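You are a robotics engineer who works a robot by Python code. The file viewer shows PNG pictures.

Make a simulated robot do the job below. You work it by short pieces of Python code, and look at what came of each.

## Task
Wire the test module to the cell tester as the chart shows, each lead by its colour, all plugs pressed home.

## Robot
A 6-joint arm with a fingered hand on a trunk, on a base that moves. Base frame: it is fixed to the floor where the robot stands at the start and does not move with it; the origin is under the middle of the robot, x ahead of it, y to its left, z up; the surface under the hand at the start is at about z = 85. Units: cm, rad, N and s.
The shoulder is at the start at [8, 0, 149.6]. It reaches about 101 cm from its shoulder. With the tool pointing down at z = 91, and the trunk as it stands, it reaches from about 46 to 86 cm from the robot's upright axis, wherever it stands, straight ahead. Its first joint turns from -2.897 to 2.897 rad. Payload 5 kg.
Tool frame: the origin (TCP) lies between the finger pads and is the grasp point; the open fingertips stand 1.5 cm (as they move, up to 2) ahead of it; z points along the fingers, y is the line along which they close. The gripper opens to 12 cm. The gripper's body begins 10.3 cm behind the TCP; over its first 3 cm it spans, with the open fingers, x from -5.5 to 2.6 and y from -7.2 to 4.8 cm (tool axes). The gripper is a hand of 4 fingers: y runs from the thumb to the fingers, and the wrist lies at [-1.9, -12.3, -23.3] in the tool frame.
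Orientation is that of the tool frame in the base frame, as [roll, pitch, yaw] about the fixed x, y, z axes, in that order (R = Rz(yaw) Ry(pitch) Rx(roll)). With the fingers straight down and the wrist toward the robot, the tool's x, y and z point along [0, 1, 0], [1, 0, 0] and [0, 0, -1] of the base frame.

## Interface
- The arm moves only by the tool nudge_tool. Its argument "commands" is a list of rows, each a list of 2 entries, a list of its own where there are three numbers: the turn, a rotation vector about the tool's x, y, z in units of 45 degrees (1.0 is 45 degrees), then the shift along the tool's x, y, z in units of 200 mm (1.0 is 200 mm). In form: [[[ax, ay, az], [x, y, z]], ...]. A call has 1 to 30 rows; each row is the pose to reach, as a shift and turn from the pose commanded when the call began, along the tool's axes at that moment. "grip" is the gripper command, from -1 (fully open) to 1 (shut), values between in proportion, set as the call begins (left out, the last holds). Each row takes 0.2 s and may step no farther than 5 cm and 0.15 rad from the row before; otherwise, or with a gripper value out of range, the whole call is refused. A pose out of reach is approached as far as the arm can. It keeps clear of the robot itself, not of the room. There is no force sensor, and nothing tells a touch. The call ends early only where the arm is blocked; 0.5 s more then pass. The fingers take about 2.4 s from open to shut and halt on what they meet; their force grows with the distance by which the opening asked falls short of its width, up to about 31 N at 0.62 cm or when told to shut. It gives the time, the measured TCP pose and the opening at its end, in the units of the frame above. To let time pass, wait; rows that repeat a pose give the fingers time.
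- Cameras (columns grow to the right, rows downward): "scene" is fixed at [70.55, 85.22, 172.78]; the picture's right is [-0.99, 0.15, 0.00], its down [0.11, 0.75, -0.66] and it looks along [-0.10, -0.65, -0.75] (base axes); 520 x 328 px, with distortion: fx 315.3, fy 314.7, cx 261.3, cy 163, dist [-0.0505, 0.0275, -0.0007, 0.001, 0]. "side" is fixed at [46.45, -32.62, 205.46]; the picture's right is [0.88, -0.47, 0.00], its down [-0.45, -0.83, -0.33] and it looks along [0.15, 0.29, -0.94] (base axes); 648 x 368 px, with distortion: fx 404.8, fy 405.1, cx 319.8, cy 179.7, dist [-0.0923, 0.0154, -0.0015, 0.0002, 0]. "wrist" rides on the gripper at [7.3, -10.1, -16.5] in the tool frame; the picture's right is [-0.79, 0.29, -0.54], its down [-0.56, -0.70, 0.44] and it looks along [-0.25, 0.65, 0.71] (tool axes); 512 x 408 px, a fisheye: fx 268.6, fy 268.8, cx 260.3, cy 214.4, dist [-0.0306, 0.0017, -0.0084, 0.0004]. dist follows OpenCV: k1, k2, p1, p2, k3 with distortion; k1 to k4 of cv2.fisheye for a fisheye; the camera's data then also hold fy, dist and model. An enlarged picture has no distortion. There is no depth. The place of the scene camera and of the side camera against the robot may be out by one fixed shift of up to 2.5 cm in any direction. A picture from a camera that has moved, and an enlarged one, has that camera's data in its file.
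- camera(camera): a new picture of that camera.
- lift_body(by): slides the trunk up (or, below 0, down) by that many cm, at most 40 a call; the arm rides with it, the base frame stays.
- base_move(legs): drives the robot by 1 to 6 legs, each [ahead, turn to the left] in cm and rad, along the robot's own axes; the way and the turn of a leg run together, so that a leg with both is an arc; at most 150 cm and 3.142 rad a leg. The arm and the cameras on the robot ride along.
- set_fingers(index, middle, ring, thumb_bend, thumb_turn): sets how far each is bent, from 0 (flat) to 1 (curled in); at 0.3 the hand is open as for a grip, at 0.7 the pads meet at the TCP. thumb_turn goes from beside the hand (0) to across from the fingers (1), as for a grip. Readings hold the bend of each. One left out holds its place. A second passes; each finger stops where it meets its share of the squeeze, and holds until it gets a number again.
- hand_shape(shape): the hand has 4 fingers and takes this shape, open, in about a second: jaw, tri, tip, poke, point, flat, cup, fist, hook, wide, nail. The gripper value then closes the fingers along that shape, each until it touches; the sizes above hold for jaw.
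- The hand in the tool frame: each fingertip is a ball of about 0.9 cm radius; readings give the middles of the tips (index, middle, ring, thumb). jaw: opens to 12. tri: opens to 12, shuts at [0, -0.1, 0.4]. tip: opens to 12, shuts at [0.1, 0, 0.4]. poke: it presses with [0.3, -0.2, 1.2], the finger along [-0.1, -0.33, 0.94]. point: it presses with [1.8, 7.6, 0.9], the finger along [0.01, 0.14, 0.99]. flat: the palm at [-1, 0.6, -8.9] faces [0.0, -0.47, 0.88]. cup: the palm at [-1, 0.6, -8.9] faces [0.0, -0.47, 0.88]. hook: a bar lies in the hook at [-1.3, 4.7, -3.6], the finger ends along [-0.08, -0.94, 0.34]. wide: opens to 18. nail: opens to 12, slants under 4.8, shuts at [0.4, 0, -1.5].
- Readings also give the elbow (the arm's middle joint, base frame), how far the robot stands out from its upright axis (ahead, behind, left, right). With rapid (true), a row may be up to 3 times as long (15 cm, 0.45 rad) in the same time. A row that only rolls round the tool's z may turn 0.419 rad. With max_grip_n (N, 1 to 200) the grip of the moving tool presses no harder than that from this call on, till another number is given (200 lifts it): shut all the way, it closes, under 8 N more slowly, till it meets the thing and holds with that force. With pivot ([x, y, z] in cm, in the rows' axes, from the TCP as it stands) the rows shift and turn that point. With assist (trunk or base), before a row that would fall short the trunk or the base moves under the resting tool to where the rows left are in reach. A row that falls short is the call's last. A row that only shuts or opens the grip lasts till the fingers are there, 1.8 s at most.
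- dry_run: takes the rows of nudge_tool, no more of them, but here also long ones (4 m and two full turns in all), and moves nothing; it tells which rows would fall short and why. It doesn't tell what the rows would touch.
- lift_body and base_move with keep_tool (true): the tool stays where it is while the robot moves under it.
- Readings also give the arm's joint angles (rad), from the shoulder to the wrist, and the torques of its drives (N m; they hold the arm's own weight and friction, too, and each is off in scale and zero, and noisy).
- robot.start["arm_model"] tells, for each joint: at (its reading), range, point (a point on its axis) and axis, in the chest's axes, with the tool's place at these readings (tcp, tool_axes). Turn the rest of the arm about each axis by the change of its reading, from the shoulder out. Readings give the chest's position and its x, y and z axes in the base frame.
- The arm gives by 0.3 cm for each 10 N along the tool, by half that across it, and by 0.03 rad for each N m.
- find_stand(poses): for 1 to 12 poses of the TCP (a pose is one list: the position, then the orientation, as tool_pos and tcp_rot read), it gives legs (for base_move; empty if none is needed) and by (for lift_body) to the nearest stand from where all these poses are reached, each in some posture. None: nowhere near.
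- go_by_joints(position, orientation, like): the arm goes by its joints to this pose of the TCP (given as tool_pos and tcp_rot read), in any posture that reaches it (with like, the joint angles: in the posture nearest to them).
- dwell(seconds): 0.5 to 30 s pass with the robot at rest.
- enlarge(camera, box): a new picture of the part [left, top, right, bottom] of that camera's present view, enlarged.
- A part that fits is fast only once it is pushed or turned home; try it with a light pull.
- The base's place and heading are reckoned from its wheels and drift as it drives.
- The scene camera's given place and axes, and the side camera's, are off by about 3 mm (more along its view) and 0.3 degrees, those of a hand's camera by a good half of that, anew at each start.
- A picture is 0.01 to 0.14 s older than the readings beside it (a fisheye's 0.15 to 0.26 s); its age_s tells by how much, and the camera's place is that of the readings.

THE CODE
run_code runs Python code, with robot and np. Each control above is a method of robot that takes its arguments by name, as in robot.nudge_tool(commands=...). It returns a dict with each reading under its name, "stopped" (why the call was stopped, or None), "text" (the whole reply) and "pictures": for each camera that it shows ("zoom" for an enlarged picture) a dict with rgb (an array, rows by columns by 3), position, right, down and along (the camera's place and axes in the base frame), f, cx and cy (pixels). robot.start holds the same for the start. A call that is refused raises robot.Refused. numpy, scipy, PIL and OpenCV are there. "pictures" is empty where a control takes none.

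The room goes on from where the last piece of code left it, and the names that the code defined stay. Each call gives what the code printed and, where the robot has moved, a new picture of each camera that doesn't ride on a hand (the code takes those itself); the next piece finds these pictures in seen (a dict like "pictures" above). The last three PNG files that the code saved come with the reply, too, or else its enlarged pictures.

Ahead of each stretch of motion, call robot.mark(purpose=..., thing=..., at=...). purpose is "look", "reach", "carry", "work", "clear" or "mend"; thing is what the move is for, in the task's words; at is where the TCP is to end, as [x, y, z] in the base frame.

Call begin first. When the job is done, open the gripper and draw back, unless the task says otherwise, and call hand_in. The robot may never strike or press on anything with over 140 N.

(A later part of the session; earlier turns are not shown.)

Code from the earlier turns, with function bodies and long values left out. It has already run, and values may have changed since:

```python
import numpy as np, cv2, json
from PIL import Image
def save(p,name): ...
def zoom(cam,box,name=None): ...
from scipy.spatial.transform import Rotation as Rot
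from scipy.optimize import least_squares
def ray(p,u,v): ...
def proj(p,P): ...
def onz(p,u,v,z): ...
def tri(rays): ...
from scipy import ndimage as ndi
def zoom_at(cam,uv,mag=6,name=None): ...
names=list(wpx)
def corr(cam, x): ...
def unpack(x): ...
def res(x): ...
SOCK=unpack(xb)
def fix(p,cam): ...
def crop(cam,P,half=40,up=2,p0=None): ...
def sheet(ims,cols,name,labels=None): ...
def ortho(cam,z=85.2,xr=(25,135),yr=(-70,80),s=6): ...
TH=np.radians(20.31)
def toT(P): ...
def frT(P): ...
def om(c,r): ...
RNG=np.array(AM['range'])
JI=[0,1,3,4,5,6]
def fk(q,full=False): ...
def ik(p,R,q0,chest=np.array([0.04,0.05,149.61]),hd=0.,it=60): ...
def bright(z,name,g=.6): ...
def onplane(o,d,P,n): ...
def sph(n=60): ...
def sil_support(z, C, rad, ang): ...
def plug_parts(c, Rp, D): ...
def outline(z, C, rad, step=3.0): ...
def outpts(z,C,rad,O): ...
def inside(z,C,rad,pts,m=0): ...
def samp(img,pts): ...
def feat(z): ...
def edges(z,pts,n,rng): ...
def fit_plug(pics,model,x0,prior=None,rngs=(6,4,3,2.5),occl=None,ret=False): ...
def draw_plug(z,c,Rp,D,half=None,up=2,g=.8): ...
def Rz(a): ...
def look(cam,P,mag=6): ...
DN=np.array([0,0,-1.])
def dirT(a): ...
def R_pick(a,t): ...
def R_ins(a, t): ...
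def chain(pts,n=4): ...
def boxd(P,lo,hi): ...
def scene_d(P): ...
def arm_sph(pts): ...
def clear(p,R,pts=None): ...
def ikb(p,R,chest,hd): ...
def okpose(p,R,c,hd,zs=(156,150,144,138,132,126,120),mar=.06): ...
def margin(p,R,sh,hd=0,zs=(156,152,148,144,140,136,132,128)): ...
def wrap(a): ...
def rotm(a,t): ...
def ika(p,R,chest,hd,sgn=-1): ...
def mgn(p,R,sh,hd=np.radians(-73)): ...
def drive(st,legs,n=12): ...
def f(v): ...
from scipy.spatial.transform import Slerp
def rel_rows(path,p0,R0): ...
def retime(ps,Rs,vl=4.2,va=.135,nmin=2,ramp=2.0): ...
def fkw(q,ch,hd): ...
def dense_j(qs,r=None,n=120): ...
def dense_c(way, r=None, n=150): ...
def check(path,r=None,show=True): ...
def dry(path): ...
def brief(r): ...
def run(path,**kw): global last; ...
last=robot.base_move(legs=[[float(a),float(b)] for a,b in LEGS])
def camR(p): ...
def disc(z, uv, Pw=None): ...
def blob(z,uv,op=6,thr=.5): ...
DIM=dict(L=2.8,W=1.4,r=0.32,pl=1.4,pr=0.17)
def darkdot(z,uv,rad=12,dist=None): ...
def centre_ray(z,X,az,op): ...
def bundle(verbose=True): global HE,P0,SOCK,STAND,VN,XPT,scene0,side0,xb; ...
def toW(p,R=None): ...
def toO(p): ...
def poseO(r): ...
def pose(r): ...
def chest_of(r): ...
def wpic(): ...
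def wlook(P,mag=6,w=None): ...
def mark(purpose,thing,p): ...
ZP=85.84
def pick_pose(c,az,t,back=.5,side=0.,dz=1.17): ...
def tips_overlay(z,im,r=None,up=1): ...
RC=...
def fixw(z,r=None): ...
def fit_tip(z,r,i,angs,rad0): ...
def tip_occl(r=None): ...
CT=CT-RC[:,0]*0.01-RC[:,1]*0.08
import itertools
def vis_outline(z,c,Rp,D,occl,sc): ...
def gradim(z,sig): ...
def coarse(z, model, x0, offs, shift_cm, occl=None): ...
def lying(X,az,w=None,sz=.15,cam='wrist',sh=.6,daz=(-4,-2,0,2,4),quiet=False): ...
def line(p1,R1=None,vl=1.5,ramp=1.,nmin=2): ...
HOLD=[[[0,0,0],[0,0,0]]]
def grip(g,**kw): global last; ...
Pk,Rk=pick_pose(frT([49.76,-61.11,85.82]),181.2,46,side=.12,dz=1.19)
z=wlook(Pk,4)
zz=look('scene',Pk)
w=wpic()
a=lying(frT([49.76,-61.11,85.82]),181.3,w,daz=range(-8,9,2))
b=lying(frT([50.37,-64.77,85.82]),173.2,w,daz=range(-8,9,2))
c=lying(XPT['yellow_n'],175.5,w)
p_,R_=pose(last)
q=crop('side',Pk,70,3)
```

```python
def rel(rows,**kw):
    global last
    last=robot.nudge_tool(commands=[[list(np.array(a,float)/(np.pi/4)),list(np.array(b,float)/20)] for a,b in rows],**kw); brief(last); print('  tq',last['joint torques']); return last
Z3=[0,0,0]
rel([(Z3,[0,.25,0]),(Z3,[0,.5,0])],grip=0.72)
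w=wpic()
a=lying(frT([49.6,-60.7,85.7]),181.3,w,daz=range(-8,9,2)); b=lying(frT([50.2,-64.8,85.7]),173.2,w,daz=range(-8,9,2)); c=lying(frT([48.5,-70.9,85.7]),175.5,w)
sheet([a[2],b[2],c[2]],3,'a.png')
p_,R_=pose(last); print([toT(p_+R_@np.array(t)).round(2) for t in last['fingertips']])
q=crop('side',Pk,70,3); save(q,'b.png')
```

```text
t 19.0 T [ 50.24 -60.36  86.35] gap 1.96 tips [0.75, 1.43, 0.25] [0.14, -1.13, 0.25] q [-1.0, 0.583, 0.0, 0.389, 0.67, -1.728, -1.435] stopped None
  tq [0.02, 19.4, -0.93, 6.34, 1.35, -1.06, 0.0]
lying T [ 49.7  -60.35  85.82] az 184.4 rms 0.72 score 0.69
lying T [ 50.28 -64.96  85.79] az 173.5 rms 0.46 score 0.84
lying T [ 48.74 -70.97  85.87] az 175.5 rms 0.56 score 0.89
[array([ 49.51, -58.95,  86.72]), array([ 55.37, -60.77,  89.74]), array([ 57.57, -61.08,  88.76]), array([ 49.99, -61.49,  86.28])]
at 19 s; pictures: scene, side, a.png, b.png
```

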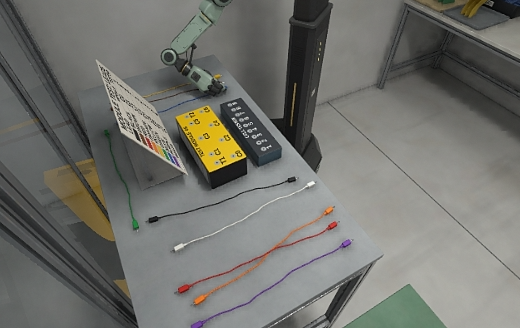

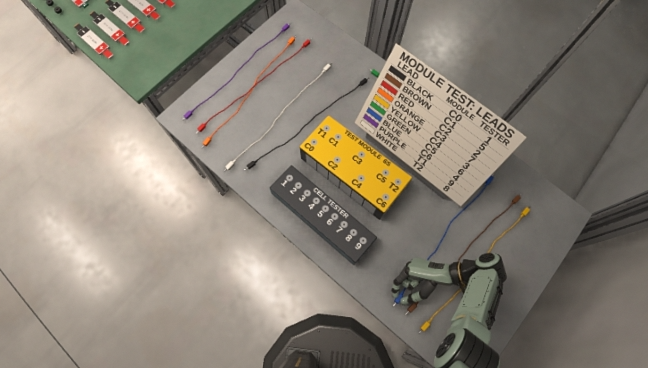

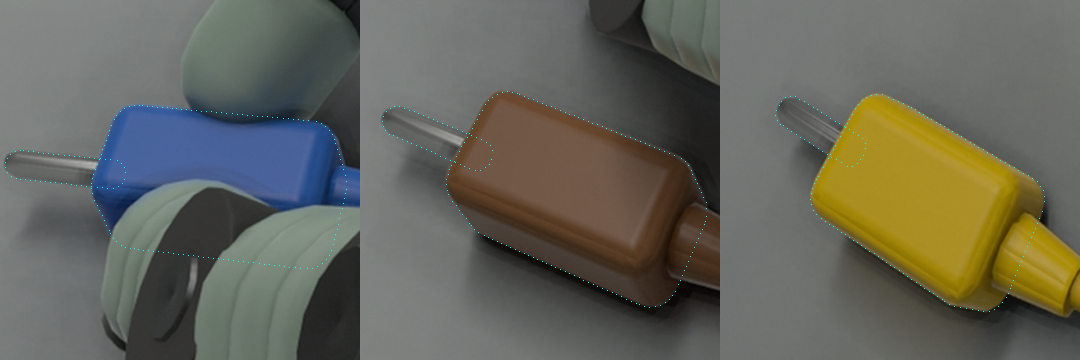

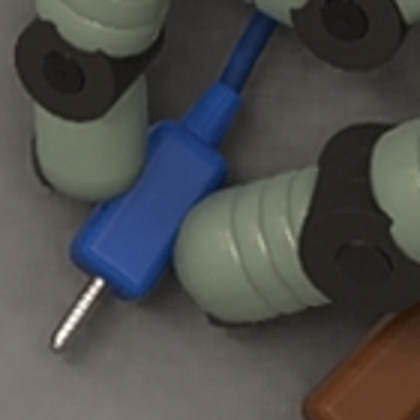

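```python
print(last['text'])
z=wlook(pose(last)[0],5,w); im=cv2.resize((255*(z['rgb']/255.)**.7).astype(np.uint8),None,fx=1.5,fy=1.5); tips_overlay(z,im,up=1.5); Image.fromarray(im).save('a.png')
q=crop('scene',Pk,50,5); im=(255*(q['rgb']/255.)**.6).astype(np.uint8); tips_overlay(q,im); 
q2=crop('side',Pk,62,4); im2=(255*(q2['rgb']/255.)**.7).astype(np.uint8); tips_overlay(q2,im2); sheet([im,im2],2,'b.png')
```

```text
t: 19.0
tool_pos: [66.39, -40.28, 86.35]
tcp_rot: [3.138, -0.808, -2.77]
finger_gap: 1.96
shape: tip
bend: [0.68, 0.96, 0.98, 0.65, 1.0]
fingertips: [[0.75, 1.43, 0.25], [-1.09, -0.52, -6.05], [-3.31, -0.88, -6.96], [0.14, -1.13, 0.25]]
joint angles: [-1.0, 0.583, 0.0, 0.389, 0.67, -1.728, -1.435]
joint torques: [0.02, 19.4, -0.93, 6.34, 1.35, -1.06, 0.0]
elbow: [63.94, -54.76, 123.18]
joints allow a turn about the tool's z of: [2.618, 0.0]
trunk travel left (down, up): [-83.2, 0.8]
robot x, y, heading: [33.65, -60.05, -0.61]
stands out: [42.1, 29.6, 49.4, 33.8]
chest position: [33.62, -59.93, 155.21]
chest axes: [[0.8169, -0.5768, 0.0], [0.5768, 0.8169, -0.0002], [0.0002, 0.0002, 1.0]]
at 19 s; pictures: a.png, b.png
```

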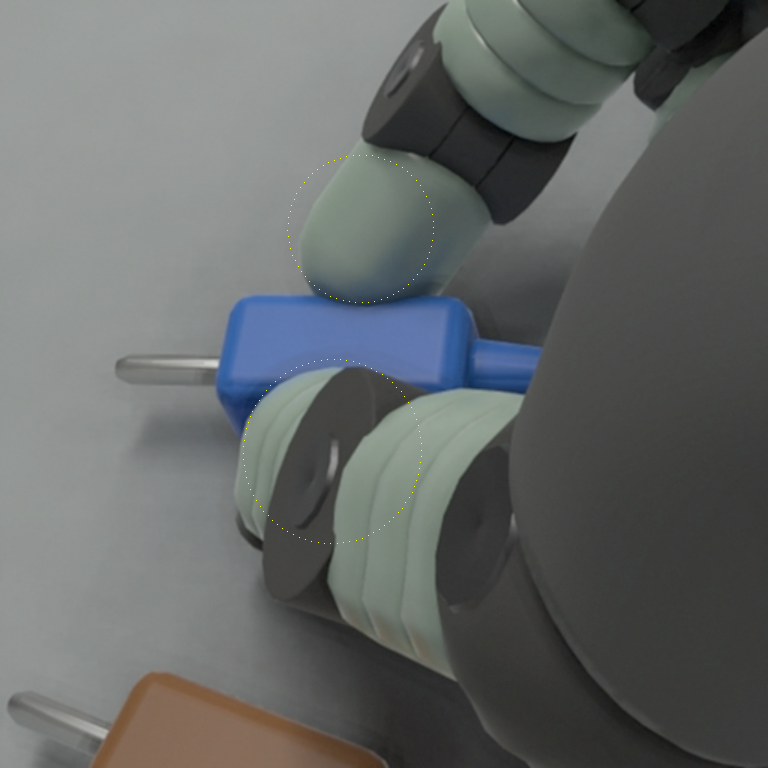

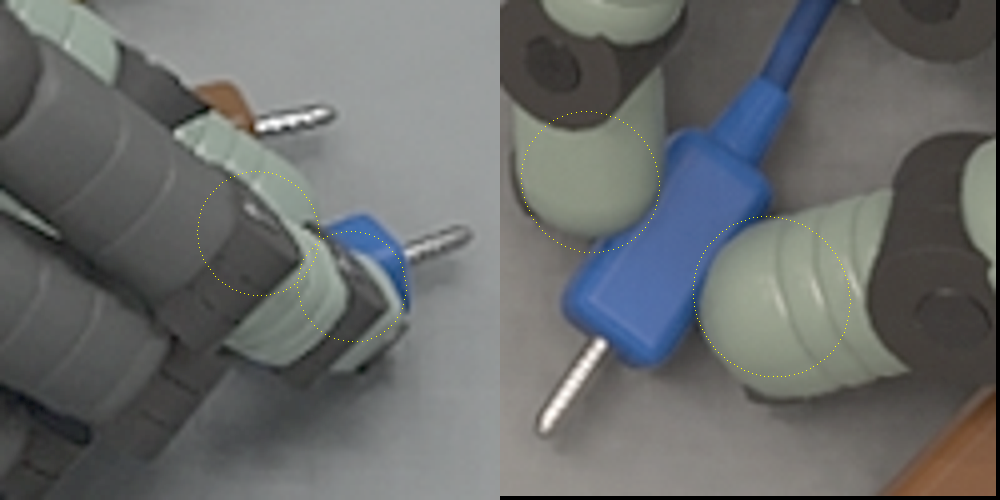

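```python
mark('mend','near plug of the blue lead',Pk)
rel([(Z3,[0,.15,0]),(Z3,[0,.15,0]),(Z3,[0,.15,0])],grip=0.6)
w=wpic()
a=lying(frT([49.7,-60.35,85.82]),184,w,daz=range(-6,7,2)); c=lying(frT([48.7,-70.95,85.8]),175.5,w)
p_,R_=pose(last); print([toT(p_+R_@np.array(t)).round(2) for t in last['fingertips']])
z=wlook(pose(last)[0],5,w); im=(255*(z['rgb']/255.)**.7).astype(np.uint8); tips_overlay(z,im); sheet([im,a[2]],2,'a.png')
```

```text
t 20.4 T [ 50.22 -60.27  86.37] gap 2.43 tips [0.21, 1.75, 0.3] [0.18, -1.49, 0.21] q [-1.002, 0.576, 0.0, 0.4, 0.672, -1.731, -1.429] stopped None
  tq [0.17, 19.72, -0.64, 5.97, 1.41, -1.44, 0.1]
lying T [ 49.72 -60.23  85.8 ] az 183.0 rms 0.64 score 0.71
lying T [ 48.73 -70.95  85.88] az 175.5 rms 0.58 score 0.88
[array([ 49.82, -58.52,  86.32]), array([ 55.71, -60.62,  90.11]), array([ 57.87, -60.92,  89.12]), array([ 49.97, -61.76,  86.35])]
at 20 s; pictures: scene, side, a.png
```

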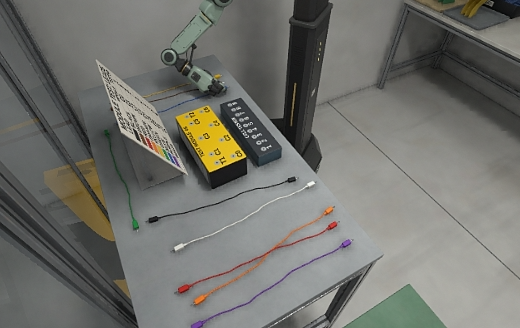

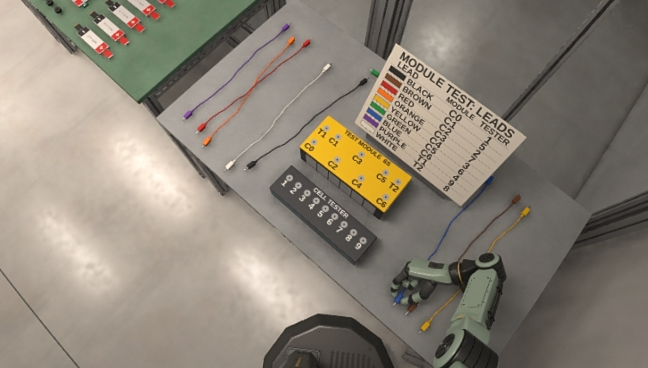

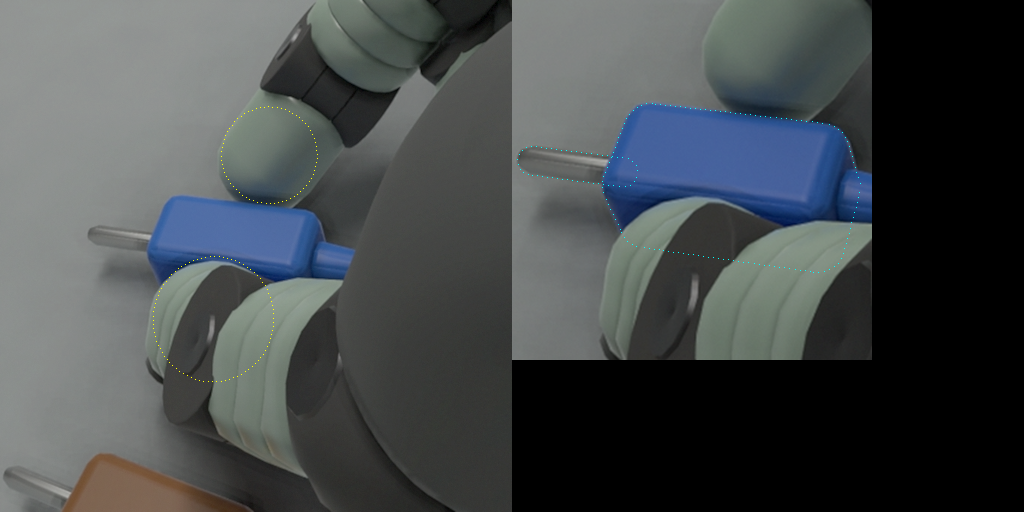

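```python
p_,R_=pose(last); d=R_.T@np.array([0,0,-.22])+[0,.1,0]
rel([(Z3,[0,.1,0]),(Z3,[0,.1,0]),(Z3,d),(Z3,d)],grip=0.52); print(last['bend'])
w=wpic()
a=lying(frT([49.7,-60.25,85.82]),183,w,daz=range(-4,5,2)); c=lying(frT([48.7,-70.95,85.8]),175.5,w)
p_,R_=pose(last); print([toT(p_+R_@np.array(t)).round(2) for t in last['fingertips']])
z=wlook(pose(last)[0],5,w); im=(255*(z['rgb']/255.)**.7).astype(np.uint8); tips_overlay(z,im)
q=crop('scene',Pk,51,5); im2=(255*(q['rgb']/255.)**.6).astype(np.uint8); tips_overlay(q,im2); sheet([im,im2],2,'a.png')
```

```text
t 21.7 T [ 50.22 -60.17  86.18] gap 2.83 tips [0.15, 1.85, 0.25] [0.34, -1.83, 0.14] q [-1.004, 0.595, 0.0, 0.358, 0.672, -1.712, -1.443] stopped None
  tq [0.67, 19.02, -0.61, 6.21, 0.84, -0.37, -0.11]
[0.65, 0.98, 1.0, 0.61, 1.0]
lying T [ 49.75 -60.26  85.74] az 182.9 rms 0.61 score 0.73
lying T [ 48.74 -70.94  85.8 ] az 175.5 rms 0.57 score 0.89
[array([ 49.89, -58.33,  86.12]), array([ 55.72, -60.52,  89.91]), array([ 57.87, -60.82,  88.91]), array([ 49.92, -62.01,  86.32])]
at 22 s; pictures: scene, side, a.png
```

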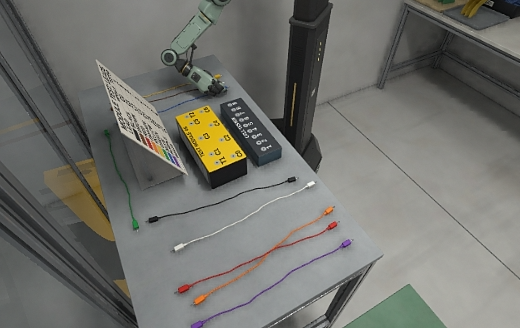

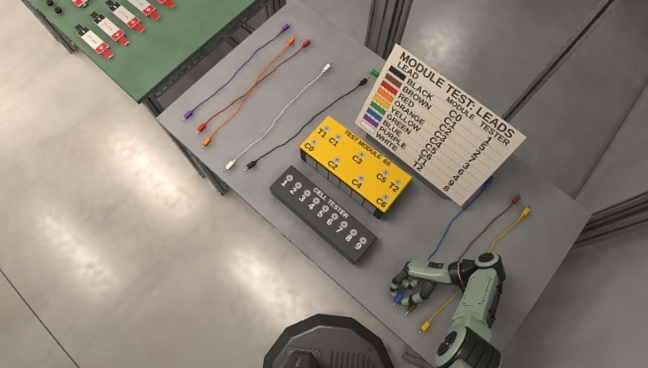

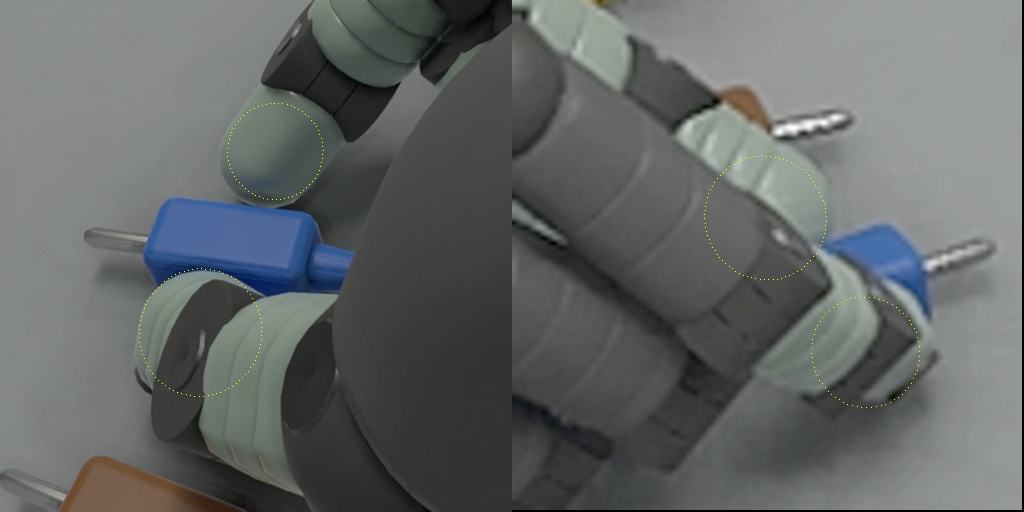

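```python
mark('reach','near plug of the blue lead',Pk)
grip(1,max_grip_n=8); print(last['bend'])
w=wpic()
a=lying(frT([49.7,-60.2,85.82]),183,w,daz=range(-6,7,2))
p_,R_=pose(last); print([toT(p_+R_@np.array(t)).round(2) for t in last['fingertips']])
z=wlook(pose(last)[0],5,w); im=(255*(z['rgb']/255.)**.7).astype(np.uint8); tips_overlay(z,im)
q=crop('side',Pk,64,4); im2=(255*(q['rgb']/255.)**.7).astype(np.uint8); tips_overlay(q,im2); sheet([im,im2],2,'a.png')
```

```text
t 22.4 T [ 50.43 -60.09  86.27] gap 1.22 tips [0.17, 1.5, 0.55] [0.31, -1.65, 0.35] q [-1.004, 0.597, 0.0, 0.36, 0.672, -1.716, -1.442] stopped None
[0.64, 0.93, 0.95, 0.66, 1.0]
lying T [ 49.89 -60.18  85.74] az 182.7 rms 0.62 score 0.69
[array([ 49.88, -58.6 ,  86.02]), array([ 55.27, -60.48,  89.26]), array([ 57.48, -60.82,  88.41]), array([ 50.  , -61.75,  86.25])]
at 22 s; pictures: scene, side, a.png
```

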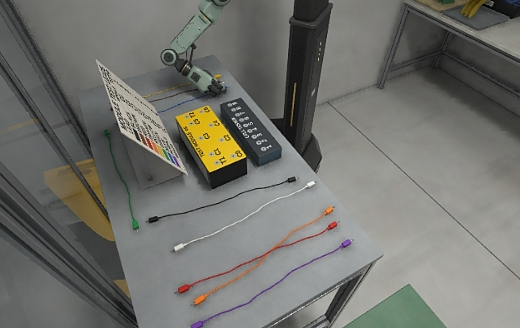

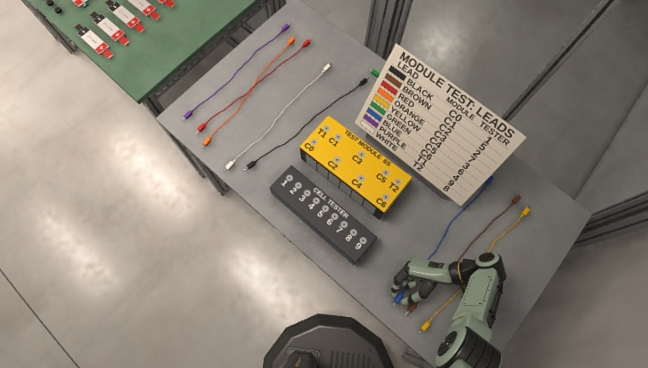

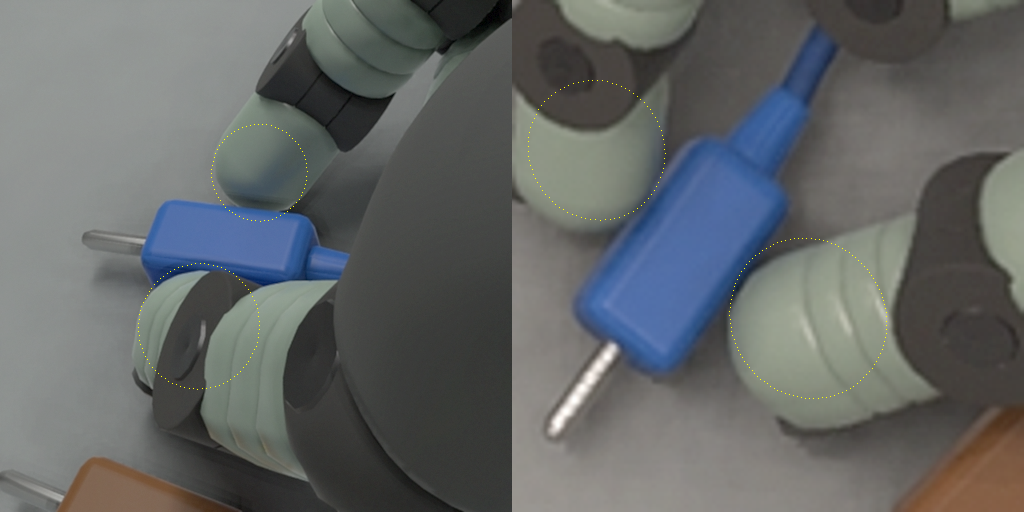

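```python
mark('carry','blue lead',SOCK['4']+[0,0,4])
p_,R_=pose(last); cT=R_.T@(a[0]-p_); RpT=R_.T@Rz(TH+np.radians(a[1])); print(cT,RpT)
d=R_.T@(np.array([0,0,3.])+frT([1.5,0,0]))
rel([(Z3,d*.15),(Z3,d*.45),(Z3,d*.8),(Z3,d)],grip=1,max_grip_n=16)
def held(cT,RpT,w=None,sh=.5,wide=False,extra=(),quiet=False):
    p_,R_=pose(last); c0=p_+R_@cT; Rp0=R_@RpT; T=np.array(last['fingertips']); ym=(T[0,1]+T[3,1])/2+.05
    z=wlook(c0+Rp0[:,0]*.6,6,w); occl=tip_occl()
    def model(x): return x[:3],Rp0@Rot.from_rotvec(x[3:6]).as_matrix(),DIM
    A=np.radians((-12,-8,-4,0,4,8,12) if wide else (-3,0,3))
    s,x,d=coarse(z,model,np.r_[c0,0,0,0],[np.r_[0,0,0,0,a,b] for a in A for b in (A[1:-1] if wide else A)],sh,occl)
    x[:3]+=d[0]*z['right']+d[1]*z['down']
    pr=lambda x:np.r_[((x[:3]-p_)@R_[:,1]-ym)/.12,x[3:6]/.15]
    x,rms=fit_plug([z]+list(extra),model,x,prior=pr,rngs=(3,3,2.5,2,2),occl=occl)
    c,Rp,_=model(x); cT=R_.T@(c-p_); RpT=R_.T@Rp; ax=RpT[:,0]
    if not quiet: print('held c',cT.round(2),'pitch %.1f yaw %.1f roll %.1f'%(np.degrees(np.arctan2(ax[2],ax[0])),np.degrees(np.arcsin(ax[1])),np.degrees(np.arcsin(RpT[1,2]))),'rms %.2f score %.2f'%(rms,s))
    return cT,RpT,draw_plug(z,c,Rp,DIM,half=170,up=1.5,g=.7)
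w=wpic(); cT,RpT,im=held(cT,RpT,w,wide=True)
z=wlook(pose(last)[0],3,w); sheet([im,z['rgb'][:510,:510]],2,'a.png')
```

```text
[-0.012 -0.086  0.758] [[ 0.691 -0.016  0.723]
 [-0.027 -1.     0.004]
 [ 0.723 -0.022 -0.691]]
t 23.7 T [ 51.73 -60.25  89.  ] gap 1.05 tips [0.18, 1.36, 0.6] [0.15, -1.45, 0.33] q [-1.002, 0.534, 0.0, 0.585, 0.691, -1.84, -1.339] stopped None
  tq [0.03, 20.43, -0.86, 6.88, 1.53, -1.26, 0.05]
held c [-0.16 -0.04  0.97] pitch 45.4 yaw -5.5 roll 1.3 rms 0.58 score 0.70
at 24 s; pictures: scene, side, a.png
```

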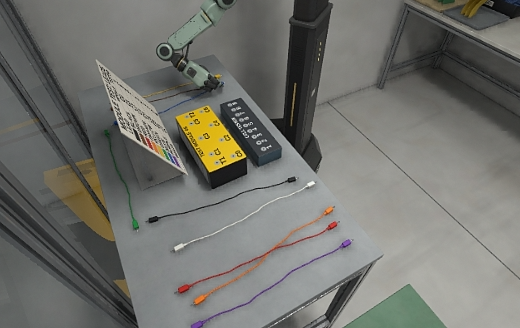

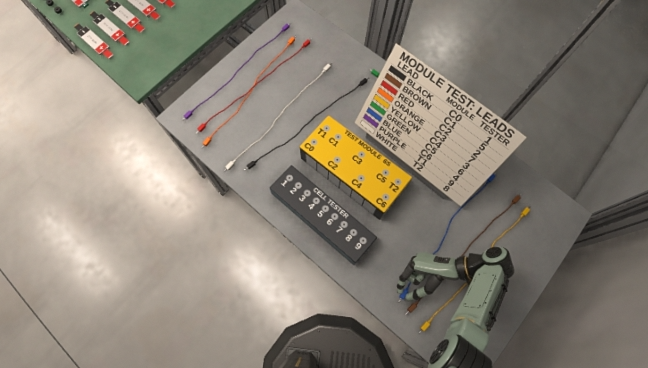

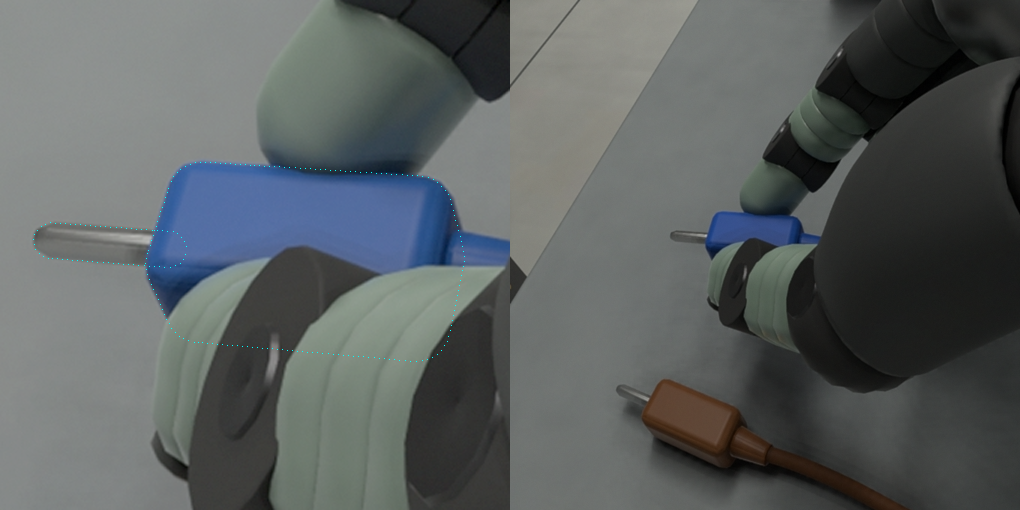

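```python
p_,R_=pose(last); ims=[]
for cam in ('side','scene'):
    q=crop(cam,p_+R_@cT,50,5); im=draw_plug(q,p_+R_@cT,R_@RpT,DIM,up=1,g=.65); tips_overlay(q,im); ims.append(im)
sheet(ims,2,'a.png')
```

```text
at 24 s; pictures: a.png
```

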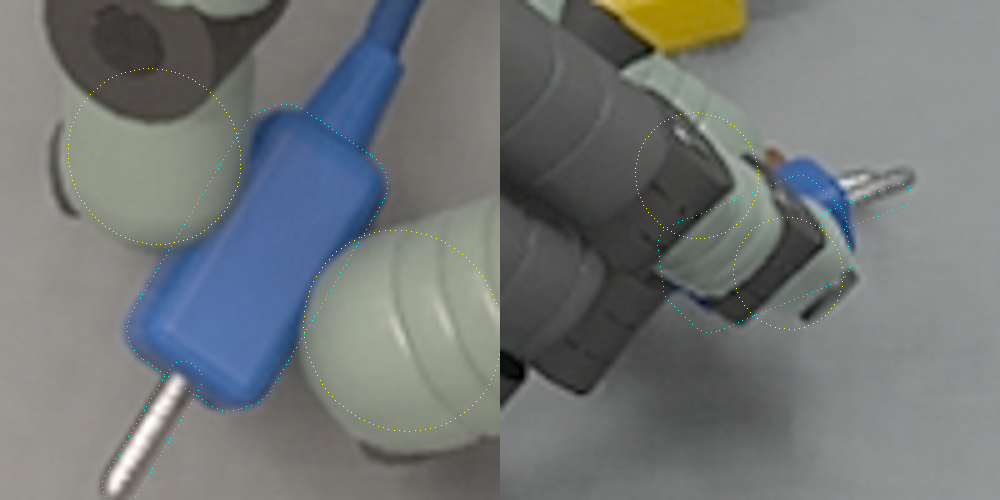

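```python
def R_for(axT,az,t=46):
    R=R_ins(az,t); a=R@axT; v=np.cross(a,DN); s=np.linalg.norm(v)
    return (Rot.from_rotvec(v/s*np.arctan2(s,a@DN)).as_matrix() if s>1e-9 else np.eye(3))@R
def tipT(cT,RpT): return cT+RpT[:,0]*2.8
def over(k,h,az,cT,RpT):
    R=R_for(RpT[:,0],az); return SOCK[k]+[0,0,h]-R@tipT(cT,RpT),R
def qof(p,R,r=None): return ika(p,R,*chest_of(r or last))[0]
def via(P,qa,qb,f=.5,r=None,mar=.13,ax=None,axw=0.):
    ch,hd=chest_of(r or last); lo=RNG[JI,0]+mar; hi=RNG[JI,1]-mar; lo[2]=.3; hi[2]=2.4; qm=(1-f)*qa+f*qb
    def rs(v):
        q=np.zeros(7); q[JI]=v; p,R=fkw(q,ch,hd); o=np.r_[(p-P)*3,(q-qm)[JI]*[.5,.5,.5,1,1,1]]
        return o if ax is None else np.r_[o,axw*(R@ax[0]-ax[1])]
    q=np.zeros(7); q[JI]=least_squares(rs,np.clip(qm[JI],lo+1e-3,hi-1e-3),bounds=(lo,hi)).x; return q
def drag(free,path,L=48.3):
    f=np.array(free[:2],float); d=None
    for p,R in path:
        H=p[2]-ZP; Le=np.sqrt(max(L*L-H*H,1.)); v=f-p[:2]
        if np.linalg.norm(v)>Le: d=v/np.linalg.norm(v); f=p[:2]+d*Le
    return toT(np.r_[f,0])[:2].round(1),None if d is None else round(np.degrees(np.arctan2(d[1],d[0])-TH))
def show_path(path,ax=None,st=2):
    for p,R in path[::st]+[path[-1]]: print('  ',toT(p).round(1),'' if ax is None else toT(R@ax).round(2),'z',toT(R[:,2]).round(2))
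cT=cT+(CT-cT)/np.linalg.norm(CT-cT)*.2
pe,Re=over('C6',1.6,120,cT,RpT); q0=qof(*pose(last)); qe=qof(pe,Re); print(q0.round(2),qe.round(2),ika(pe,Re,*chest_of(last))[1])
qv=via(frT([33,-61,99]),q0,qe,.3); print(qv.round(2))
q2=qof(pe+frT([-3,-3,5]),Re)
ps,Rs=dense_j([qv,q2,qe]); path=retime(ps,Rs); check(path); show_path(path,RpT[:,0]); print(drag(frT([97.6,-59.8,0]),path))
```

```text
[-1.    0.54  0.    0.58  0.69 -1.84 -1.35] [-1.9   0.36  0.    1.26 -0.97 -1.22  0.34] 0.7915845998782529
[-0.19 -0.42  0.    0.8   2.08 -1.88 -0.46]
rows 57 joint margin -0.14 at 18 max dq 3.47 {'table': -4.0, 'mod': 3.0, 'tes': 2.0, 'chart': 15.6, 'arm': -2.6} q end [-1.9   0.36  0.    1.26 -0.97 -1.22  0.34]
   [ 51.2 -60.3  88.9] [-1.   -0.09  0.03] z [-0.73  0.01 -0.68]
   [ 47.9 -60.   88.5] [-0.99  0.07  0.15] z [-0.79  0.21 -0.58]
   [ 44.8 -59.4  88.7] [-0.92  0.24  0.3 ] z [-0.8   0.43 -0.43]
   [ 42.2 -58.8  89.4] [-0.81  0.37  0.45] z [-0.74  0.62 -0.27]
   [ 40.3 -58.4  90.5] [-0.66  0.45  0.6 ] z [-0.62  0.78 -0.09]
   [ 38.6 -58.2  91.9] [-0.48  0.47  0.74] z [-0.46  0.88  0.1 ]
   [ 37.2 -58.3  93.4] [-0.3   0.43  0.85] z [-0.27  0.92  0.27]
   [ 35.8 -58.7  94.9] [-0.13  0.32  0.94] z [-0.06  0.9   0.44]
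   [ 34.3 -59.4  96.6] [0.01 0.16 0.99] z [0.14 0.8  0.58]
   [ 32.9 -60.8  98.8] [ 0.1  -0.05  0.99] z [0.29 0.63 0.72]
   [ 33.2 -59.1  99.1] [ 0.13 -0.    0.99] z [0.14 0.7  0.7 ]
   [ 32.  -56.3  97.9] [0.14 0.13 0.98] z [-0.03  0.78  0.63]
   [ 30.2 -54.   96.1] [0.11 0.27 0.96] z [-0.21  0.82  0.53]
   [ 27.9 -52.6  93.8] [0.04 0.42 0.91] z [-0.39  0.82  0.42]
   [ 25.6 -52.1  91.1] [-0.07  0.55  0.83] z [-0.57  0.77  0.29]
   [ 23.7 -52.7  88.2] [-0.22  0.65  0.73] z [-0.73  0.67  0.16]
   [ 22.6 -54.3  85.3] [-0.39  0.7   0.59] z [-0.85  0.53  0.01]
   [ 22.8 -56.5  82.6] [-0.56  0.7   0.43] z [-0.93  0.35 -0.14]
   [ 24.4 -58.9  80.3] [-0.72  0.65  0.25] z [-0.95  0.15 -0.28]
   [ 27.5 -61.1  78.8] [-0.84  0.54  0.04] z [-0.91 -0.06 -0.41]
   [ 32.1 -62.5  78.3] [-0.9   0.4  -0.17] z [-0.81 -0.27 -0.53]
   [ 37.8 -62.6  79.1] [-0.89  0.24 -0.38] z [-0.65 -0.44 -0.62]
   [ 44.1 -61.2  81.3] [-0.81  0.09 -0.58] z [-0.44 -0.58 -0.69]
   [ 50.3 -57.9  85.1] [-0.65 -0.04 -0.76] z [-0.21 -0.66 -0.72]
   [ 55.5 -53.6  90. ] [-0.46 -0.11 -0.88] z [ 0.   -0.69 -0.73]
   [ 59.5 -48.8  95.5] [-0.27 -0.11 -0.96] z [ 0.19 -0.67 -0.72]
   [ 62.8 -43.9 101.4] [-0.09 -0.06 -0.99] z [ 0.34 -0.62 -0.71]
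   [ 66.7 -39.2 103.6] [ 0.02  0.02 -1.  ] z [ 0.43 -0.56 -0.71]
   [ 67.8 -38.3  99.7] [-0. -0. -1.] z [ 0.41 -0.57 -0.71]
   [ 67.8 -38.3  99.7] [-0. -0. -1.] z [ 0.41 -0.57 -0.71]
(array([ 70.7, -58.5]), -4)
at 24 s; pictures: none, as the robot has not moved
```

```python
def Rfam(psi,th,ph=0):
    # psi: azimuth of tool y; th: tilt (+ as at a pick, - as at an insertion); ph: roll about tool x
    return R_pick(psi+90,th)@Rot.from_euler('x',np.radians(ph)).as_matrix()
def via(P,qa,qb,psis,ths,phs=(-30,-15,0,15,30),f=.5,r=None,mar=.1,show=3):
    ch,hd=chest_of(r or last); c=[]
    for a,b,d in itertools.product(psis,ths,phs):
        R=Rfam(a,b,d); q,m,pts=ika(P,R,ch,hd)
        if m<mar: continue
        c.append((np.sum((q-qa)**2)/f+np.sum((q-qb)**2)/(1-f),a,b,d,m,q))
    c.sort(key=lambda t:t[0])
    for t in c[:show]: print('  via %.1f psi %d th %d ph %d m %.2f'%t[:5],t[5].round(2))
    return c[0][5] if c else None
for P in ([33,-61,99],[35,-60,106],[38,-59,112],[33,-59,93]):
    print(P); qv=via(frT(P),q0,qe,range(-10,121,10),range(-60,61,10),f=.4)
```

```text
[33, -61, 99]
  via 19.7 psi 80 th 0 ph 30 m 0.13 [-1.63 -0.35  0.    2.32  0.09 -1.88 -0.7 ]
  via 19.8 psi 70 th 0 ph 30 m 0.14 [-1.61 -0.35  0.    2.32  0.07 -1.87 -0.55]
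  via 19.9 psi 90 th 0 ph 30 m 0.11 [-1.64 -0.34  0.    2.32  0.1  -1.89 -0.86]
[35, -60, 106]
  via 23.4 psi 40 th 20 ph 15 m 0.10 [-1.08 -0.37  0.    2.47  0.52 -1.89 -0.3 ]
  via 24.1 psi 60 th 20 ph 0 m 0.13 [-0.9  -0.4   0.    2.41  0.76 -1.88 -0.7 ]
  via 24.2 psi 70 th 10 ph 0 m 0.10 [-1.   -0.41  0.    2.46  0.69 -1.85 -0.86]
[38, -59, 112]
  via 27.7 psi 50 th 50 ph -15 m 0.11 [-0.57 -0.35  0.    2.25  1.24 -1.9  -0.36]
  via 27.8 psi 50 th 40 ph -15 m 0.15 [-0.6  -0.38  0.    2.35  1.15 -1.86 -0.45]
  via 28.0 psi 30 th 40 ph 0 m 0.10 [-0.69 -0.42  0.    2.47  0.95 -1.81 -0.2 ]
[33, -59, 93]
  via 15.4 psi 70 th 20 ph 30 m 0.11 [-1.41 -0.22  0.    1.97  0.35 -1.9  -0.67]
  via 15.7 psi 50 th 30 ph 30 m 0.13 [-1.19 -0.24  0.    1.92  0.52 -1.87 -0.5 ]
  via 15.8 psi 60 th 20 ph 30 m 0.16 [-1.36 -0.25  0.    2.    0.37 -1.85 -0.55]
at 24 s; pictures: none, as the robot has not moved
```

```python
qv=via(frT([33,-60.5,95]),q0,qe,range(0,121,10),range(-60,61,10),phs=(0,10,20),f=.4,mar=.08)
q1=via(frT([42,-60.5,92.5]),q0,qv,range(40,121,10),range(0,61,10),phs=(0,10,20),mar=.08)
q3=via(frT([50,-49,102]),qv,q2,range(0,121,10),range(-60,61,10),phs=(0,10,20),mar=.1)
ps,Rs=dense_j([q1,qv,q3,q2,qe]); path=retime(ps,Rs); check(path); show_path(path,RpT[:,0]); print(drag(frT([97.6,-59.8,0]),path)); dry(path)
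```

```text
via 17.2 psi 60 th 30 ph 20 m 0.09 [-1.08 -0.27  0.    2.01  0.59 -1.91 -0.69]
  via 17.5 psi 70 th 20 ph 20 m 0.14 [-1.23 -0.31  0.    2.1   0.46 -1.87 -0.78]
  via 18.0 psi 60 th 20 ph 20 m 0.21 [-1.19 -0.35  0.    2.13  0.46 -1.8  -0.67]
  via 3.9 psi 70 th 40 ph 0 m 0.11 [-0.87 -0.04  0.    1.57  0.85 -1.9  -0.94]
  via 4.0 psi 80 th 30 ph 0 m 0.10 [-0.94 -0.06  0.    1.66  0.77 -1.9  -1.09]
  via 4.0 psi 60 th 40 ph 10 m 0.13 [-0.9  -0.05  0.    1.62  0.77 -1.88 -0.8 ]
  via 5.0 psi 50 th -10 ph 20 m 0.25 [-1.67  0.05  0.    2.04 -0.12 -1.76 -0.23]
  via 5.1 psi 60 th -10 ph 20 m 0.26 [-1.65  0.04  0.    2.04 -0.05 -1.75 -0.4 ]
  via 5.2 psi 50 th 0 ph 20 m 0.21 [-1.55  0.07  0.    2.01  0.08 -1.79 -0.25]
rows 23 joint margin 0.09 at 7 max dq 0.31 {'table': 3.2, 'mod': 4.4, 'tes': 8.6, 'chart': 15.6, 'arm': 14.0} q end [-1.9   0.36  0.    1.26 -0.97 -1.22  0.34]
   [ 51.7 -60.4  88.9] [-1.   -0.09  0.01] z [-0.72  0.02 -0.7 ]
   [ 48.4 -61.2  89.3] [-0.99  0.13 -0.05] z [-0.65  0.19 -0.73]
   [ 41.2 -60.4  92.9] [-0.96  0.26 -0.1 ] z [-0.6   0.22 -0.77]
   [ 34.2 -60.2  95.1] [-0.96  0.2  -0.18] z [-0.58  0.02 -0.82]
   [ 34.6 -60.2  94.7] [-0.96  0.13 -0.27] z [-0.54 -0.19 -0.82]
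   [ 41.  -56.6  96.4] [-0.88  0.08 -0.46] z [-0.38 -0.32 -0.87]
   [ 46.7 -51.7  99.6] [-0.76  0.09 -0.64] z [-0.2  -0.36 -0.91]
   [ 52.  -48.  103.2] [-0.58  0.14 -0.8 ] z [-0.03 -0.38 -0.93]
   [ 56.7 -46.2 104.8] [-0.37  0.12 -0.92] z [ 0.13 -0.45 -0.88]
   [ 61.2 -44.4 105.5] [-0.14  0.04 -0.99] z [ 0.3  -0.54 -0.78]
   [ 66.2 -39.7 103.1] [ 0.02  0.   -1.  ] z [ 0.42 -0.57 -0.7 ]
   [ 67.8 -38.3  99.7] [-0. -0. -1.] z [ 0.41 -0.57 -0.71]
   [ 67.8 -38.3  99.7] [-0. -0. -1.] z [ 0.41 -0.57 -0.71]
(array([ 80.4, -60. ]), 1)
every row is in reach
fingertips at the last pose, as now bent (base frame): [[76.4, -12.6, 99.4], [71.8, -11.6, 105.2], [72.2, -12.7, 107.3], [74.5, -14.7, 99.3]]
at 24 s; pictures: scene, side
```

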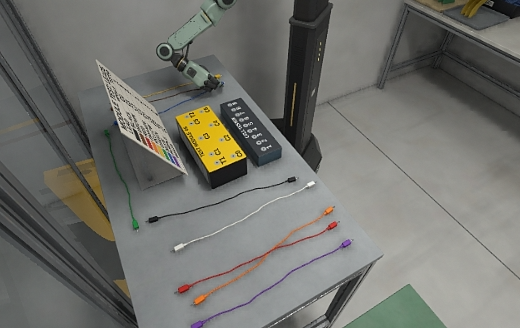

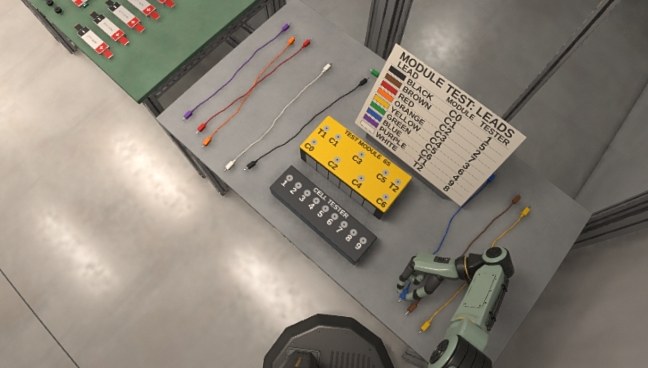

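```python
def retime(ps,Rs,vl=4.2,va=.135,nmin=2,ramp=2.0,vq=None,r=None):
    ps=np.array(ps); rr=Rot.from_matrix(np.array(Rs))
    d=np.maximum(np.linalg.norm(np.diff(ps,axis=0),axis=1)/vl,(rr[:-1].inv()*rr[1:]).magnitude()/va)+1e-9
    if vq:
        Q=np.array([qof(p,R,r) for p,R in zip(ps,Rs)]); d=np.maximum(d,np.abs(wrap(np.diff(Q,axis=0))).max(1)/vq)
        d=np.maximum(d,ndi.gaussian_filter1d(d,len(d)/25,mode='nearest'))
    s=np.r_[0,np.cumsum(d)]; n=max(nmin,int(np.ceil(s[-1])))
    while True:
        t=np.arange(n)+.5; w=np.minimum(1,np.minimum(t,n-t)/max(ramp,1e-3))
        if (w/w.sum()*s[-1]).max()<=1.0: break
        n+=1
    u=np.minimum(np.cumsum(w)/w.sum()*s[-1],s[-1]); sl=Slerp(s,rr)
    return [(np.array([np.interp(x,s,ps[:,k]) for k in range(3)]),sl(x).as_matrix()) for x in u]
path=retime(ps,Rs,vq=.2); check(path)
mark('carry','blue lead to C6',pe)
run(path)
w=wpic(); cT,RpT,im=held(cT,RpT,w,wide=True)
sheet([im,cv2.resize(w['rgb'],(640,510))[:,65:575]],2,'a.png')
```

```text
rows 25 joint margin 0.09 at 8 max dq 0.19 {'table': 3.2, 'mod': 4.4, 'tes': 8.8, 'chart': 15.6, 'arm': 14.0} q end [-1.9   0.36  0.    1.26 -0.97 -1.22  0.34]
t 30.0 T [ 67.67 -38.31  99.82] gap 1.13 tips [0.18, 1.36, 0.6] [0.3, -1.43, 0.35] q [-1.897, 0.363, 0.0, 1.26, -0.972, -1.215, 0.333] stopped None
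  err [-0.14 -0.03  0.12] [-0.004 -0.001  0.002]
held c [-0.08 -0.06  0.99] pitch 41.4 yaw -0.7 roll 2.8 rms 0.51 score 0.92
at 30 s; pictures: scene, side, a.png
```

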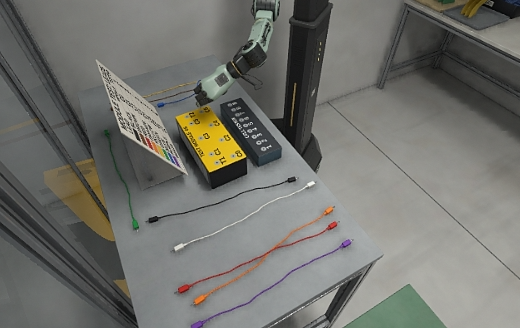

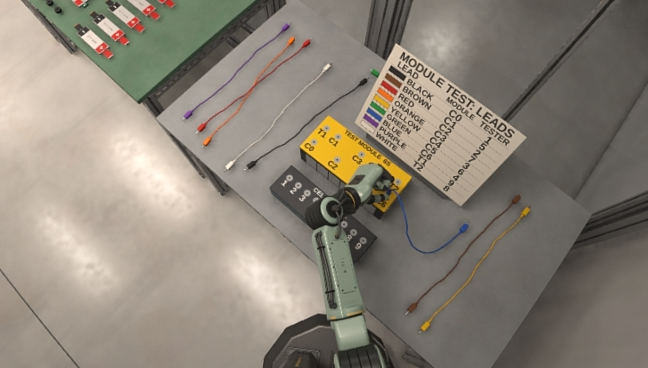

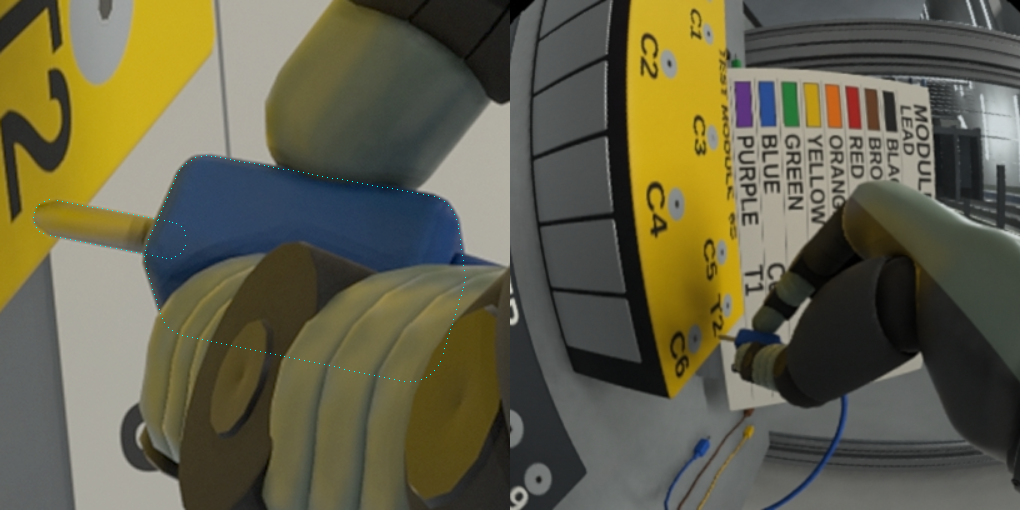

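```python
USED=set()
def socket_rays(w,keys=None,rad=22):
    out={}; ims=[]
    occl=tip_occl()
    for k in keys or names:
        if k in USED: continue
        P=SOCK[k]; v=P-w['position']; dist=np.linalg.norm(v)
        if v@w['along']<.35*dist or dist>42: continue
        uv=proj(w,P)[0]
        if not(15<uv[0]<497 and 10<uv[1]<398): continue
        z=wlook(P,6,w); u=proj(z,P)[0]
        if not(30<u[0]<480 and 30<u[1]<480): continue
        # match the grey disc with its hole
        ang=np.linspace(0,2*np.pi,40,endpoint=False); ring=lambda r_:proj(z,P+np.c_[np.cos(ang),np.sin(ang),0*ang]*r_)
        F=feat(z); h,wd=F.shape[:2]; m=int(z['f']/dist*.6); S=np.array(list(itertools.product(range(-m,m+1,2),repeat=2)))
        def val(pts):
            return F[np.clip(np.rint(pts[None,:,1]+S[:,None,1]).astype(int),0,h-1),np.clip(np.rint(pts[None,:,0]+S[:,None,0]).astype(int),0,wd-1)]
        a,b,c_,d_=val(ring(.82)),val(ring(1.08)),val(ring(.09)),val(ring(.42))
        sc=np.tanh(np.linalg.norm(a-b,axis=2)/.3).mean(1)+np.tanh((d_[...,3]-c_[...,3])/.3).mean(1)-np.tanh(np.linalg.norm(a-d_,axis=2)/.3).mean(1)
        j=sc.argmax()
        if sc[j]<1.15: continue
        try: c,n=darkdot(z,u+S[j],4,dist)
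        except Exception: continue
        if np.isfinite(c).all(): out[k]=(ray(z,*c),z,c,sc[j])
    return out
def locate(w,verbose=True):
    """correction (R,t) from the pose as read to the true pose, from the sockets in view"""
    S=socket_rays(w); p_,R_=pose(last); ks=list(S)
    def rs(x):
        R=Rot.from_rotvec(x[3:]).as_matrix(); r=[]
        for k in ks:
            o,d=S[k][0]; e=np.cross(SOCK[k]-(R@(o-p_)+p_+x[:3]),R@d)/.015; r+=list(e/(1+e@e/6)**.4)
        return np.r_[r,x[:3]/.3,x[3:]/.004]
    x=np.zeros(6)
    if ks:
        E=np.array([-np.cross(np.cross(SOCK[k]-S[k][0][0],S[k][0][1]),S[k][0][1]) for k in ks]); x[:3]=np.median(E,0)
    x=least_squares(rs,x,x_scale='jac').x; R=Rot.from_rotvec(x[3:]).as_matrix()
    if verbose: print('locate dT',toT(x[:3]).round(2),x[3:].round(4),{k:round(float(np.linalg.norm(np.cross(SOCK[k]-(R@(S[k][0][0]-p_)+p_+x[:3]),R@S[k][0][1]))),3) for k in ks})
    return p_+x[:3],R@R_,S
def at_pose(z,p_,R_):
    q=dict(z); q['position']=p_+R_@CT; q['right'],q['down'],q['along']=(R_@RC).T; return q
pt,Rt,S=locate(w)
ims=[]
for cam in ('side','scene'):
    q=crop(cam,pt+Rt@(cT+RpT[:,0]*1.5),62,4); im=draw_plug(q,pt+Rt@cT,Rt@RpT,DIM,up=1,g=.65); ims.append(im)
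sheet(ims,2,'a.png')
print(toT(pt+Rt@tipT(cT,RpT)-SOCK['C6']),toT(Rt@RpT[:,0]))
```

```text
locate dT [ 0.24 -0.03  0.  ] [-0.002  0.003 -0.001] {'C1': 0.003, 'C2': 0.039, 'C3': 0.017, 'C4': 0.012, 'C5': 0.002, 'T2': 0.016, 'C6': 0.026, '7': 0.022, '8': 0.009, '9': 0.002}
[0.336 0.129 1.608] [ 0.033  0.098 -0.995]
at 30 s; pictures: a.png
```

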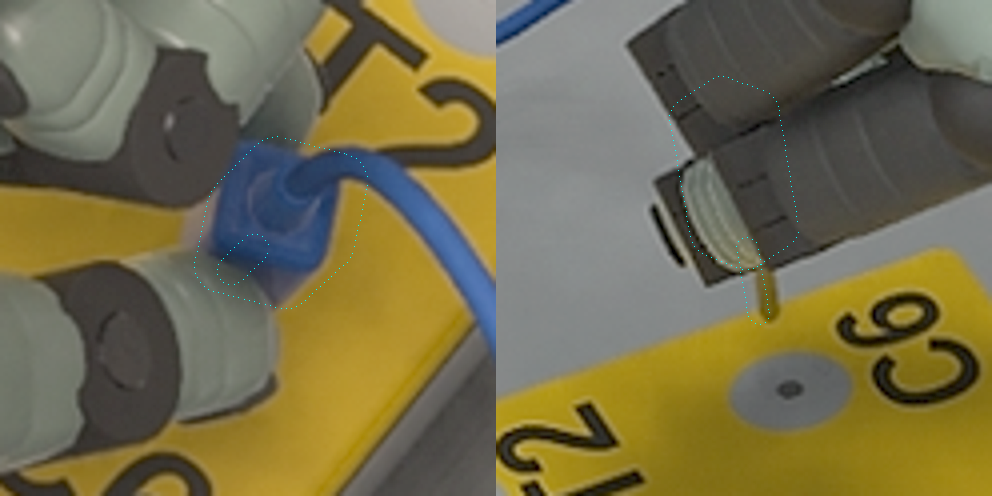

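```python
qs_=crop('side',pt+Rt@(cT+RpT[:,0]*1.5),62,4); qc_=crop('scene',pt+Rt@(cT+RpT[:,0]*1.5),62,4)
def held2(cT,RpT,pt,Rt,w,keys=(),quiet=False,ysig=.2):
    """keys: (picture,uv,point in the plug's frame,sigma cm)"""
    p_,R_=pose(last); z=at_pose(wlook(p_+R_@(cT+RpT[:,0]*.6),6,w),pt,Rt); c0=pt+Rt@cT; Rp0=Rt@RpT
    occl=[((C-p_)@R_@Rt.T+pt,r_) for C,r_ in tip_occl()]; T=np.array(last['fingertips']); ym=(T[0,1]+T[3,1])/2
    def model(x): return x[:3],Rp0@Rot.from_rotvec(x[3:6]).as_matrix(),DIM
    K=[(ray(q,*uv),np.array(P,float),s) for q,uv,P,s in keys]
    def pr(x):
        c,Rp,_=model(x); r=[np.r_[((c-pt)@Rt[:,1]-ym)/ysig,x[3:6]/.1]]
        for (o,d),P,s in K: r.append(np.cross(c+Rp@P-o,d)/s)
        return np.concatenate(r)
    x=np.r_[c0,0,0,0]
    if K:
        # first follow the key points along the wrist camera's rays
        ra,rb=[(z['position'],(P-z['position'])/np.linalg.norm(P-z['position'])) for P in (c0+Rp0[:,0]*2.6,c0-Rp0[:,0]*1.4)]
        def r0(x):
            c,Rp,_=model(x); return np.r_[pr(x),np.cross(c+Rp[:,0]*2.6-ra[0],ra[1])/.005,np.cross(c-Rp[:,0]*1.4-rb[0],rb[1])/.02,x[3]/.01]
        x=least_squares(r0,x).x
    x,rms=fit_plug([z],model,x,prior=pr,rngs=(2.5,2,2),occl=occl)
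    c,Rp,_=model(x); cT=Rt.T@(c-pt); RpT=Rt.T@Rp; ax=RpT[:,0]
    if not quiet: print('held2 c',cT.round(2),'pitch %.1f yaw %.1f roll %.1f'%(np.degrees(np.arctan2(ax[2],ax[0])),np.degrees(np.arcsin(ax[1])),np.degrees(np.arcsin(RpT[1,2]))),'rms %.2f'%rms,'key err',[round(float(np.linalg.norm(np.cross(c+Rp@P-o,d))),3) for (o,d),P,s in K])
    return cT,RpT,draw_plug(z,c,Rp,DIM,half=165,up=1.5,g=.7)
TIPB=(2.63,0,0); BACK=(-1.4,0,0)
cT2,RpT2,im=held2(cT,RpT,pt,Rt,w,[(qc_,(273.5,312),TIPB,.012),(qs_,(281,204),BACK,.03)])
print(toT(pt+Rt@tipT(cT2,RpT2)-SOCK['C6']),toT(Rt@RpT2[:,0]))
sheet([im]+[draw_plug(q,pt+Rt@cT2,Rt@RpT2,DIM,up=1,g=.65)[:495,:495] for q in (qs_,qc_)],3,'a.png')
print('scene socket',darkdot(qc_,proj(qc_,SOCK['C6'])[0],8,120)[0],proj(qc_,SOCK['C6']))
```

```text
held2 c [ 0.01 -0.2   0.79] pitch 42.6 yaw 0.5 roll 6.9 rms 0.67 key err [0.034, 0.049]
[0.189 0.215 1.681] [ 0.062  0.091 -0.994]
scene socket [293.713 389.252] [[294.082 388.558]]
at 30 s; pictures: a.png
```

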